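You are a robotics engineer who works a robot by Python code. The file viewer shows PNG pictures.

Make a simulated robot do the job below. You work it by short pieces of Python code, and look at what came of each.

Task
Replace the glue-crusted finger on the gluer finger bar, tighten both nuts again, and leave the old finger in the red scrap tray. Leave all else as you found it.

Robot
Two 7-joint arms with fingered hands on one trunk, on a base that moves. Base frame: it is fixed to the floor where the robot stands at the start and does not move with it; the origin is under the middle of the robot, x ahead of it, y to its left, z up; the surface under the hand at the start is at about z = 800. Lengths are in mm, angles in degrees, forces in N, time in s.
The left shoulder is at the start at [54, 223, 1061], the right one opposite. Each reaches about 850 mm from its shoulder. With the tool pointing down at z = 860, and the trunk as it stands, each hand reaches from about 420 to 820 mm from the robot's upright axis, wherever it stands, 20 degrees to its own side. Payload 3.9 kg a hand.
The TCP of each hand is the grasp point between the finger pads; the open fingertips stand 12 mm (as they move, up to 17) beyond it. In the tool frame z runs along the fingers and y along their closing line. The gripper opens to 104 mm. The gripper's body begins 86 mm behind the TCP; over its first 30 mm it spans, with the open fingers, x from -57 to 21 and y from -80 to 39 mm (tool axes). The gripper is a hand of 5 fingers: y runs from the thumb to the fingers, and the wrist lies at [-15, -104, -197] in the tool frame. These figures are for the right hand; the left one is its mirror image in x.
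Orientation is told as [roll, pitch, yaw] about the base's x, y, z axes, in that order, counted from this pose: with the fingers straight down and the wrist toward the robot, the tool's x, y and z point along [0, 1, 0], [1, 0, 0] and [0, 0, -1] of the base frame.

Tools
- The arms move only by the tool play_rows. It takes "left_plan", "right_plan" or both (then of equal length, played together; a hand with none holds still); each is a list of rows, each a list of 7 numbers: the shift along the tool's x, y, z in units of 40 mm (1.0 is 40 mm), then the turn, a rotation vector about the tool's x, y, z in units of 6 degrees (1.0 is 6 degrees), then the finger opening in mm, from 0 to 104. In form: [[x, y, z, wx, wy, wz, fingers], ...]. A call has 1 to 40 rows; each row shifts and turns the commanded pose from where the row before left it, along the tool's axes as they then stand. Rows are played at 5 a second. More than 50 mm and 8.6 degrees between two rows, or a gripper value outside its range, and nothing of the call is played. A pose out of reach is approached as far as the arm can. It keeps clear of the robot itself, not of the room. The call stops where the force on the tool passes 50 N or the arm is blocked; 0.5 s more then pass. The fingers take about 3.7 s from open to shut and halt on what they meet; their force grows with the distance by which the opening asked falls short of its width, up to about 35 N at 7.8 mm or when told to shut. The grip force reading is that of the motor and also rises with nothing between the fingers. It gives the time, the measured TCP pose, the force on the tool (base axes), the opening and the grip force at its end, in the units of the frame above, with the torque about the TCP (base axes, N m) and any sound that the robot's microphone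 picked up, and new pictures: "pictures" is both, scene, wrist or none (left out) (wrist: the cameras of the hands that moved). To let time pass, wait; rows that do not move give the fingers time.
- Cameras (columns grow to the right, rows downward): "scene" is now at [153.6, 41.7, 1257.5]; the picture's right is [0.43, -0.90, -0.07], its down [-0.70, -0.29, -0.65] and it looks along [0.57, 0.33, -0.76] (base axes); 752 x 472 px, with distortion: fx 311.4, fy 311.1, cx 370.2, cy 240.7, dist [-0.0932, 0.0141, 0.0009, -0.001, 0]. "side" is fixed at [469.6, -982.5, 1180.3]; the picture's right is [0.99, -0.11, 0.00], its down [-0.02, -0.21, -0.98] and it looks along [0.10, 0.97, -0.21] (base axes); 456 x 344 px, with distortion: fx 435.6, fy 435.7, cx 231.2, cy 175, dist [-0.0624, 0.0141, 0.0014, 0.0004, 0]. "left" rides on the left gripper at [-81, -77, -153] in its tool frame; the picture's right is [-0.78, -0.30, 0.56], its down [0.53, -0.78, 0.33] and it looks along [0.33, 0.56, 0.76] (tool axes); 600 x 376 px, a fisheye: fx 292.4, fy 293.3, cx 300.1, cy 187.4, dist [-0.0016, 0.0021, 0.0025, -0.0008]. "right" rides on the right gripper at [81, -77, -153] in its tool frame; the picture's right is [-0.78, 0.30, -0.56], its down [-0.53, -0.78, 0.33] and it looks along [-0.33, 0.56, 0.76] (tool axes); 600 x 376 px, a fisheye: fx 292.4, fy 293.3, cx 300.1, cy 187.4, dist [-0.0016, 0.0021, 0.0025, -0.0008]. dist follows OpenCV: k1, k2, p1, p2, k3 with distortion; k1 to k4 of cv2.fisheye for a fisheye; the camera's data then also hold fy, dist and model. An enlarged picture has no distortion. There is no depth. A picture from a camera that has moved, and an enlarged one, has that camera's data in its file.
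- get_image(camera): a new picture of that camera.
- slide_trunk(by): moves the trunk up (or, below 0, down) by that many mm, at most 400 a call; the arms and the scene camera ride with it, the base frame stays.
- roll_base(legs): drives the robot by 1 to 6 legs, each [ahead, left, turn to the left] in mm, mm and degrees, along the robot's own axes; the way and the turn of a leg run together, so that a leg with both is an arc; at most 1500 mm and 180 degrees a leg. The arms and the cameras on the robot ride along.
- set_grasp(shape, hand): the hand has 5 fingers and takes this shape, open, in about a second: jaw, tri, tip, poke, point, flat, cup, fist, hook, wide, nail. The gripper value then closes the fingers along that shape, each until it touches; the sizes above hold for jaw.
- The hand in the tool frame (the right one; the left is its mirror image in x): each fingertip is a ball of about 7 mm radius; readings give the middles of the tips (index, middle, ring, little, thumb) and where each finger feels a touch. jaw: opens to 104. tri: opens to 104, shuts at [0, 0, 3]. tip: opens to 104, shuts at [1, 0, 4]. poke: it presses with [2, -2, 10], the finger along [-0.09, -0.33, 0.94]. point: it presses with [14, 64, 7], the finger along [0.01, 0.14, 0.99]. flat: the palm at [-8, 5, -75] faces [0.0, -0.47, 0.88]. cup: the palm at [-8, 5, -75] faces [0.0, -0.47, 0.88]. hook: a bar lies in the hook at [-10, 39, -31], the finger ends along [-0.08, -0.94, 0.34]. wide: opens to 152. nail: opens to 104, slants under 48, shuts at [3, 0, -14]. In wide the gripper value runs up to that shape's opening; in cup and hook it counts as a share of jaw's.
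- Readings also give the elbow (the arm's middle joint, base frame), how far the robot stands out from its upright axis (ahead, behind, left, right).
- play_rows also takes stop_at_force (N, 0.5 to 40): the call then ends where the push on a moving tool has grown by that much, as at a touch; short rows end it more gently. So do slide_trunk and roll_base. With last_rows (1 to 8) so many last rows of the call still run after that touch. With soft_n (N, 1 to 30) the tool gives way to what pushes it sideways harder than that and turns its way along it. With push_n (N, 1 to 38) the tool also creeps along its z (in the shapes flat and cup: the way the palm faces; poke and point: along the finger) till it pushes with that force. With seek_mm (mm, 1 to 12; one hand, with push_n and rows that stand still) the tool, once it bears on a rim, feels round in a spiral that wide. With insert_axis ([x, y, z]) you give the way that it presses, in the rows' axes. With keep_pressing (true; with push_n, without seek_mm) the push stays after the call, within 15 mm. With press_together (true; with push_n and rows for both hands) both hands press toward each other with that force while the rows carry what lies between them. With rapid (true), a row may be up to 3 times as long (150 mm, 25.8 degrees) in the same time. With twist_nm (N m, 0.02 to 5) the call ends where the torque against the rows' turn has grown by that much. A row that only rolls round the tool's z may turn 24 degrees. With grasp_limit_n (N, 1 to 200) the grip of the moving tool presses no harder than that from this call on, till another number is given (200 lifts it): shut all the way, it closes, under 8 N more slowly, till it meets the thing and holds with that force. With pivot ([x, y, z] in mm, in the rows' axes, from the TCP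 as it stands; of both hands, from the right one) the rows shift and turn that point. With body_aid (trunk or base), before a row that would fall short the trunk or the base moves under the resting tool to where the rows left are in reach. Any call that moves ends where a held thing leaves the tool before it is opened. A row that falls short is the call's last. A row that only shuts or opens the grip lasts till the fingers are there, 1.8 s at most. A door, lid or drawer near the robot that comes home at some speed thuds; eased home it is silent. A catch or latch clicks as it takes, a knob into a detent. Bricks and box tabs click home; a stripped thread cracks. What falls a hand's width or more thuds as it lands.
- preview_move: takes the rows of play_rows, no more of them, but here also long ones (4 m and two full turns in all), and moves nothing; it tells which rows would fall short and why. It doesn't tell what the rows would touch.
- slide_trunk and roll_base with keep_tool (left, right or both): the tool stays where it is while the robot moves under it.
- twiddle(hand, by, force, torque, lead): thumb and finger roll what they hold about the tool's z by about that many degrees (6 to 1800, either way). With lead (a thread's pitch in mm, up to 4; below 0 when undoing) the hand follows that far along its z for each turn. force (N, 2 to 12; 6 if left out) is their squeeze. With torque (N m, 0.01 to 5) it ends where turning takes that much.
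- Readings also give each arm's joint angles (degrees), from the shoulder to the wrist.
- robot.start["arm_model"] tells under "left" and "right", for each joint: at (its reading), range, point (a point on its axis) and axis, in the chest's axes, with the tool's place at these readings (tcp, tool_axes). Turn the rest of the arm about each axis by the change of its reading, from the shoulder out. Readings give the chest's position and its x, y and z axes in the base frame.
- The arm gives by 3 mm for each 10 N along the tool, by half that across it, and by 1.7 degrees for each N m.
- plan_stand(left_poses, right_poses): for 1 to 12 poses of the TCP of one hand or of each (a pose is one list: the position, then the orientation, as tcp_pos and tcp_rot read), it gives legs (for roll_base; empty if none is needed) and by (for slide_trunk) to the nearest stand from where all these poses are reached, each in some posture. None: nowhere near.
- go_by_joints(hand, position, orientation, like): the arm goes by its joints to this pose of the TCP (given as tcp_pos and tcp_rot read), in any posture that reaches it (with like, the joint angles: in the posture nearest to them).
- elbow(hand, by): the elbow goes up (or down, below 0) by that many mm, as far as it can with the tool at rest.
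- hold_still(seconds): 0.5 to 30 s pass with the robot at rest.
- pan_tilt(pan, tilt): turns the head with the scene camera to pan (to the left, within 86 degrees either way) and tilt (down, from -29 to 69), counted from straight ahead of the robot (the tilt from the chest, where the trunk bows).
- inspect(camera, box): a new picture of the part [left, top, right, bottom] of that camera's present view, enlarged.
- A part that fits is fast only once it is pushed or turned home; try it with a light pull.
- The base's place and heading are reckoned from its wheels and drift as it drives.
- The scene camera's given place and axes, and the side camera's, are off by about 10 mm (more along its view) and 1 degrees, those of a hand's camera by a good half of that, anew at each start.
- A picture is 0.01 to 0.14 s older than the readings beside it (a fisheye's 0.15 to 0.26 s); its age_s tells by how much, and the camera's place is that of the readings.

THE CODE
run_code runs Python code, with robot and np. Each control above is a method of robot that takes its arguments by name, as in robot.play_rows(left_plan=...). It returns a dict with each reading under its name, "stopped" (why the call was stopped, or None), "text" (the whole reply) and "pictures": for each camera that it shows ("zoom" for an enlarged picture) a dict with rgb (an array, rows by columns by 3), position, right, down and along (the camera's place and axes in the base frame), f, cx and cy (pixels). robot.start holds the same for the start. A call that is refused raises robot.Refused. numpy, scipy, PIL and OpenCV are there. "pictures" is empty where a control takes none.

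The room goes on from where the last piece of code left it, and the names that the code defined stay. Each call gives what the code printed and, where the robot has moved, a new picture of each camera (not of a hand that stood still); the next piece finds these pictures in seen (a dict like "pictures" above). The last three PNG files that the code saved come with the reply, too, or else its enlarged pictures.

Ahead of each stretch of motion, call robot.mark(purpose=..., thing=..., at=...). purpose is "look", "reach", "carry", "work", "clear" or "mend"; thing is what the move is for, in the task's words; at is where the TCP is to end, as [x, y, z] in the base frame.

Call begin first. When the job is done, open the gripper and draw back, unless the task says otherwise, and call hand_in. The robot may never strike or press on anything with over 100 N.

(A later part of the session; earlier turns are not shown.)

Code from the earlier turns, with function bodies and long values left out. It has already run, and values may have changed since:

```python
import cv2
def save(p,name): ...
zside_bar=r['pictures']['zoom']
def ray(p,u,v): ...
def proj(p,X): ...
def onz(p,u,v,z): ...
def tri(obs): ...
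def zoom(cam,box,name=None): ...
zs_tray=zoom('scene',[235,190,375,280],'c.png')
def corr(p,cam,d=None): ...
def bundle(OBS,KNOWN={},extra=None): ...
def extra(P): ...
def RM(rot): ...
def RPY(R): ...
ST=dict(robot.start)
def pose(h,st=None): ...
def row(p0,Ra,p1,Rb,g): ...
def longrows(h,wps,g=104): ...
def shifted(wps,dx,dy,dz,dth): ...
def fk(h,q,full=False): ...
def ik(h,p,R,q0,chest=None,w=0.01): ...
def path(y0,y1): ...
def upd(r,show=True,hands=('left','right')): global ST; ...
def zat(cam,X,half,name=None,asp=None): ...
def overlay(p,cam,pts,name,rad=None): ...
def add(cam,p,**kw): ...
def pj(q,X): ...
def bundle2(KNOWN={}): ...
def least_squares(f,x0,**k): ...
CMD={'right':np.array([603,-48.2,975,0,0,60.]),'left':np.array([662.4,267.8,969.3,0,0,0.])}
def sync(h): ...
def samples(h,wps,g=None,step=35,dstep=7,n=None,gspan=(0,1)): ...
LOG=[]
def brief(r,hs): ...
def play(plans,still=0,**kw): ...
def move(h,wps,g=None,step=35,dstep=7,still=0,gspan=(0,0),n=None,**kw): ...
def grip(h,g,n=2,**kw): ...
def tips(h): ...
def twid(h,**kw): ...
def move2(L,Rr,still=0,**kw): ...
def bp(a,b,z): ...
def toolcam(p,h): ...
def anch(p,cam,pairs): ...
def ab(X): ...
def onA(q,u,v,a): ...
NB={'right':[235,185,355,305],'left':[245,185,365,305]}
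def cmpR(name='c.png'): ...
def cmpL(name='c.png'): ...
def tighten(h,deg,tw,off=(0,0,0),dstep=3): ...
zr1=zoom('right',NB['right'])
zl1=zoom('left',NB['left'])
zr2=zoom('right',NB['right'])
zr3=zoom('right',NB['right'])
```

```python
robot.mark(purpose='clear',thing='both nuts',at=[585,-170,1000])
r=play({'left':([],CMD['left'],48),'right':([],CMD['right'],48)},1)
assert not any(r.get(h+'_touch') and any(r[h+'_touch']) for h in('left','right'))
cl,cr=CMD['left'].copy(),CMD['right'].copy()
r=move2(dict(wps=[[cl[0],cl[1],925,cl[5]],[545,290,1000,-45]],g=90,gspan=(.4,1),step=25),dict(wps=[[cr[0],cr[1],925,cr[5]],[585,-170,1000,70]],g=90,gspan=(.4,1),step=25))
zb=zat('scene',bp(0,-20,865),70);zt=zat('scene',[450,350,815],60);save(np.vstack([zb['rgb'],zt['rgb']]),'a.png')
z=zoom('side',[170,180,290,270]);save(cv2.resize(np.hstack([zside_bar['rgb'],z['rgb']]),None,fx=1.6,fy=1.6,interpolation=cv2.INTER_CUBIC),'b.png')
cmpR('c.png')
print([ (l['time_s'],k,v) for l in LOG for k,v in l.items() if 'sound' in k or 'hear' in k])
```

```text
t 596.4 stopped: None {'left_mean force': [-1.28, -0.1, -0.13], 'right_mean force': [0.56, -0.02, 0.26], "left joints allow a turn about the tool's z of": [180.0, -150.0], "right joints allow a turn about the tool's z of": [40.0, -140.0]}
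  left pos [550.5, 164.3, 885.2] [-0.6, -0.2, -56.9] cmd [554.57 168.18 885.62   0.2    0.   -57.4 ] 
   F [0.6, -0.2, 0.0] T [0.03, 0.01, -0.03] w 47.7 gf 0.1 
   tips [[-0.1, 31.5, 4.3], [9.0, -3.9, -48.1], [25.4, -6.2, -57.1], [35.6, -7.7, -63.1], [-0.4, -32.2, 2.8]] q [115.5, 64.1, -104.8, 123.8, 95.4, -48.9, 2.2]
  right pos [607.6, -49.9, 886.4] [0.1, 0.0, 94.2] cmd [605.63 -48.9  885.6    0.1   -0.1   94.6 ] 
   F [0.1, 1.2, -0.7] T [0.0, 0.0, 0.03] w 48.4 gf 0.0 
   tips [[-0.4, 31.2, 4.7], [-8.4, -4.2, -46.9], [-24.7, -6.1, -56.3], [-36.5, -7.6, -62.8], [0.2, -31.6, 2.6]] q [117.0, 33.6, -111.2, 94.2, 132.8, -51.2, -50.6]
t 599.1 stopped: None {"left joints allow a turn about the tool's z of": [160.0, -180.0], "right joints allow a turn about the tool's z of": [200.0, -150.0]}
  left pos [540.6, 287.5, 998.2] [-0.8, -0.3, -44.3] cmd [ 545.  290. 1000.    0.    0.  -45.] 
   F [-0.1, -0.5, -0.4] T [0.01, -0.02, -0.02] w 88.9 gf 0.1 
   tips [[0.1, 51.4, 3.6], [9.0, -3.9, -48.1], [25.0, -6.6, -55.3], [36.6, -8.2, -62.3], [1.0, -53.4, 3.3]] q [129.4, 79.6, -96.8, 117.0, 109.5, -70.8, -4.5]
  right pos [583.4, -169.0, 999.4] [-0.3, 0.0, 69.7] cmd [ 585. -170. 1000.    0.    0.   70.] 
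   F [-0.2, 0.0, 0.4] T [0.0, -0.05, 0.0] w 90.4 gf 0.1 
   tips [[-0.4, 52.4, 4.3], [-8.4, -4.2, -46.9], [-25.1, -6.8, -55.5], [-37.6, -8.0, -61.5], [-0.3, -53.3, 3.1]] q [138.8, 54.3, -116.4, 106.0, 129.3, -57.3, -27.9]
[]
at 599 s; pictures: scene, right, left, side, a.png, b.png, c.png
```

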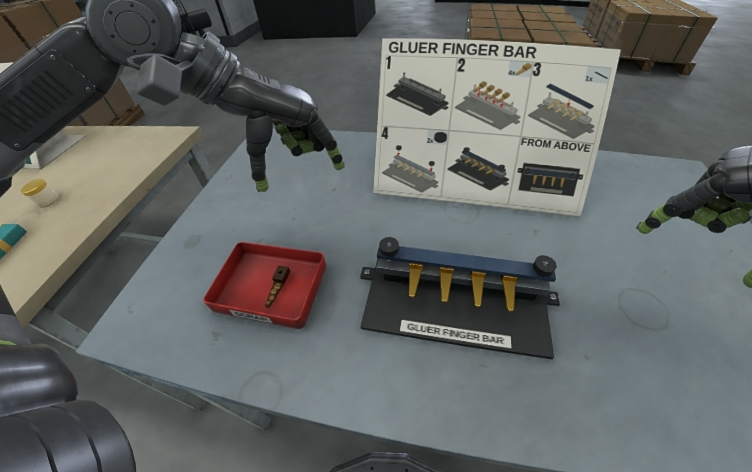

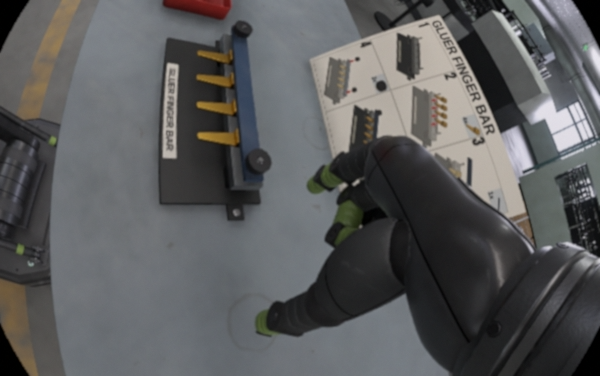

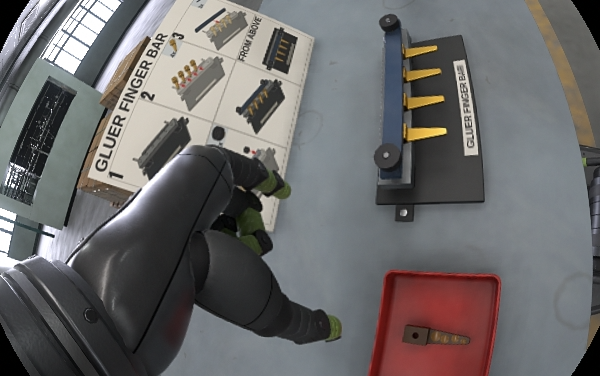

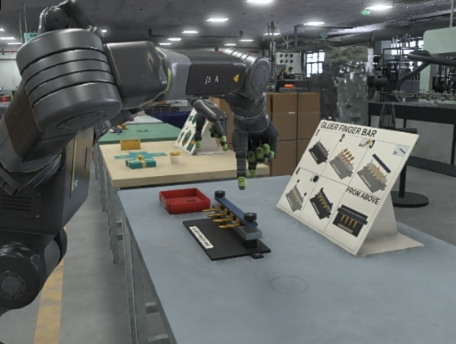

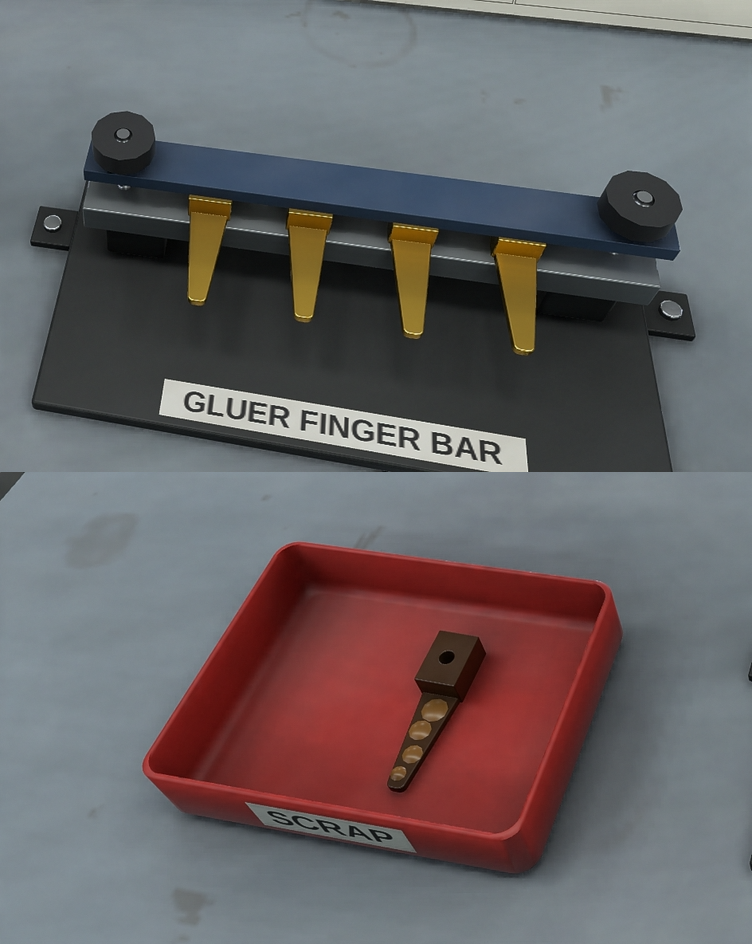

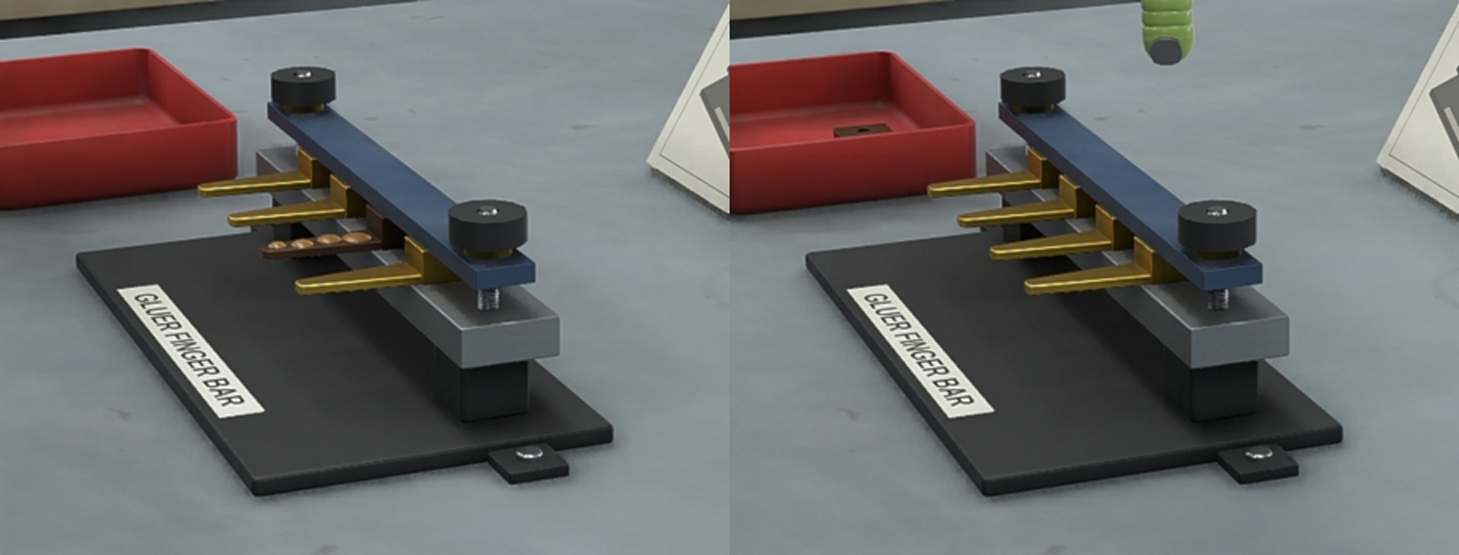

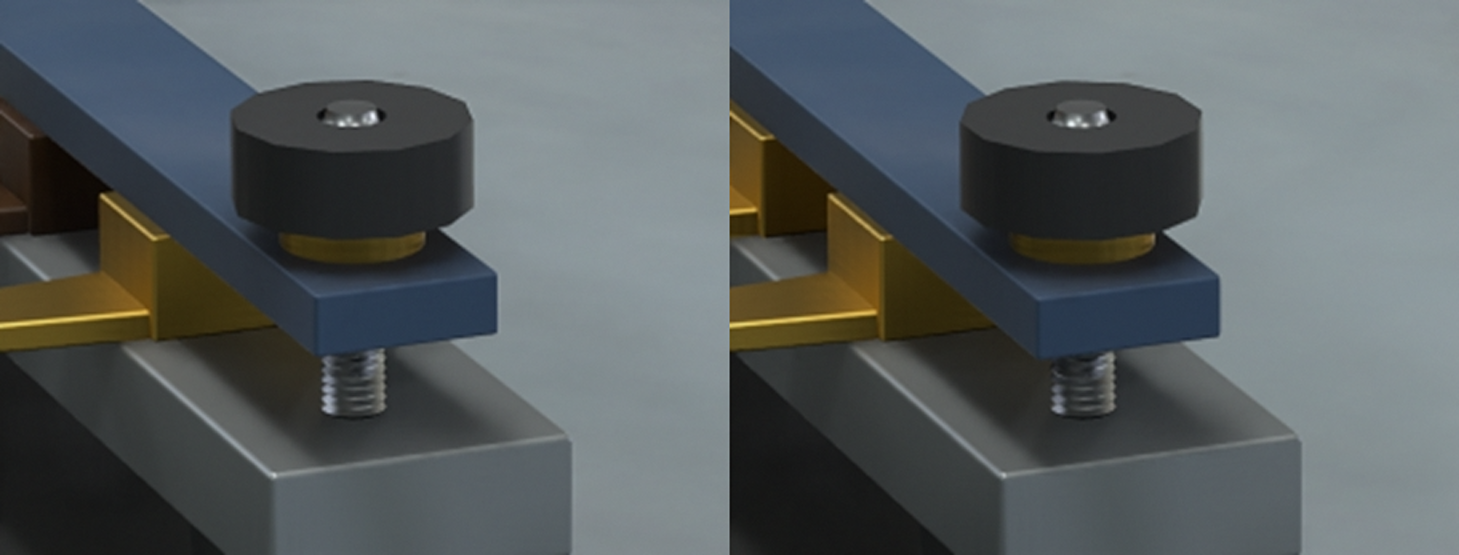

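```python
q=corr(zb,'scene')
print([ab(onz(q,*uv,853))[:2] for uv in((197,300),(303,316),(413,333),(524,349))])
q=corr(zt,'scene');q0=corr(zs_tray,'scene')
for a,b in zip([(285,542),(610,584),(519,838),(142,770)],[(210,68),(612,103),(528,372),(66,315)]):
    print(onz(q,a[0],a[1]-472,835)-onz(q0,*b,835))
```

```text
[array([ 68.16, -61.11]), array([ 21.87, -61.12]), array([-24.3 , -61.31]), array([-69.08, -60.95])]
[ 7.06 -9.17  0.  ]
[  4.52 -11.12   0.  ]
[ 5.28 -9.48  0.  ]
[ 7.86 -7.51  0.  ]
at 599 s; pictures: none, as the robot has not moved
```

Request:
hand_in()

```text
Handed in.
```

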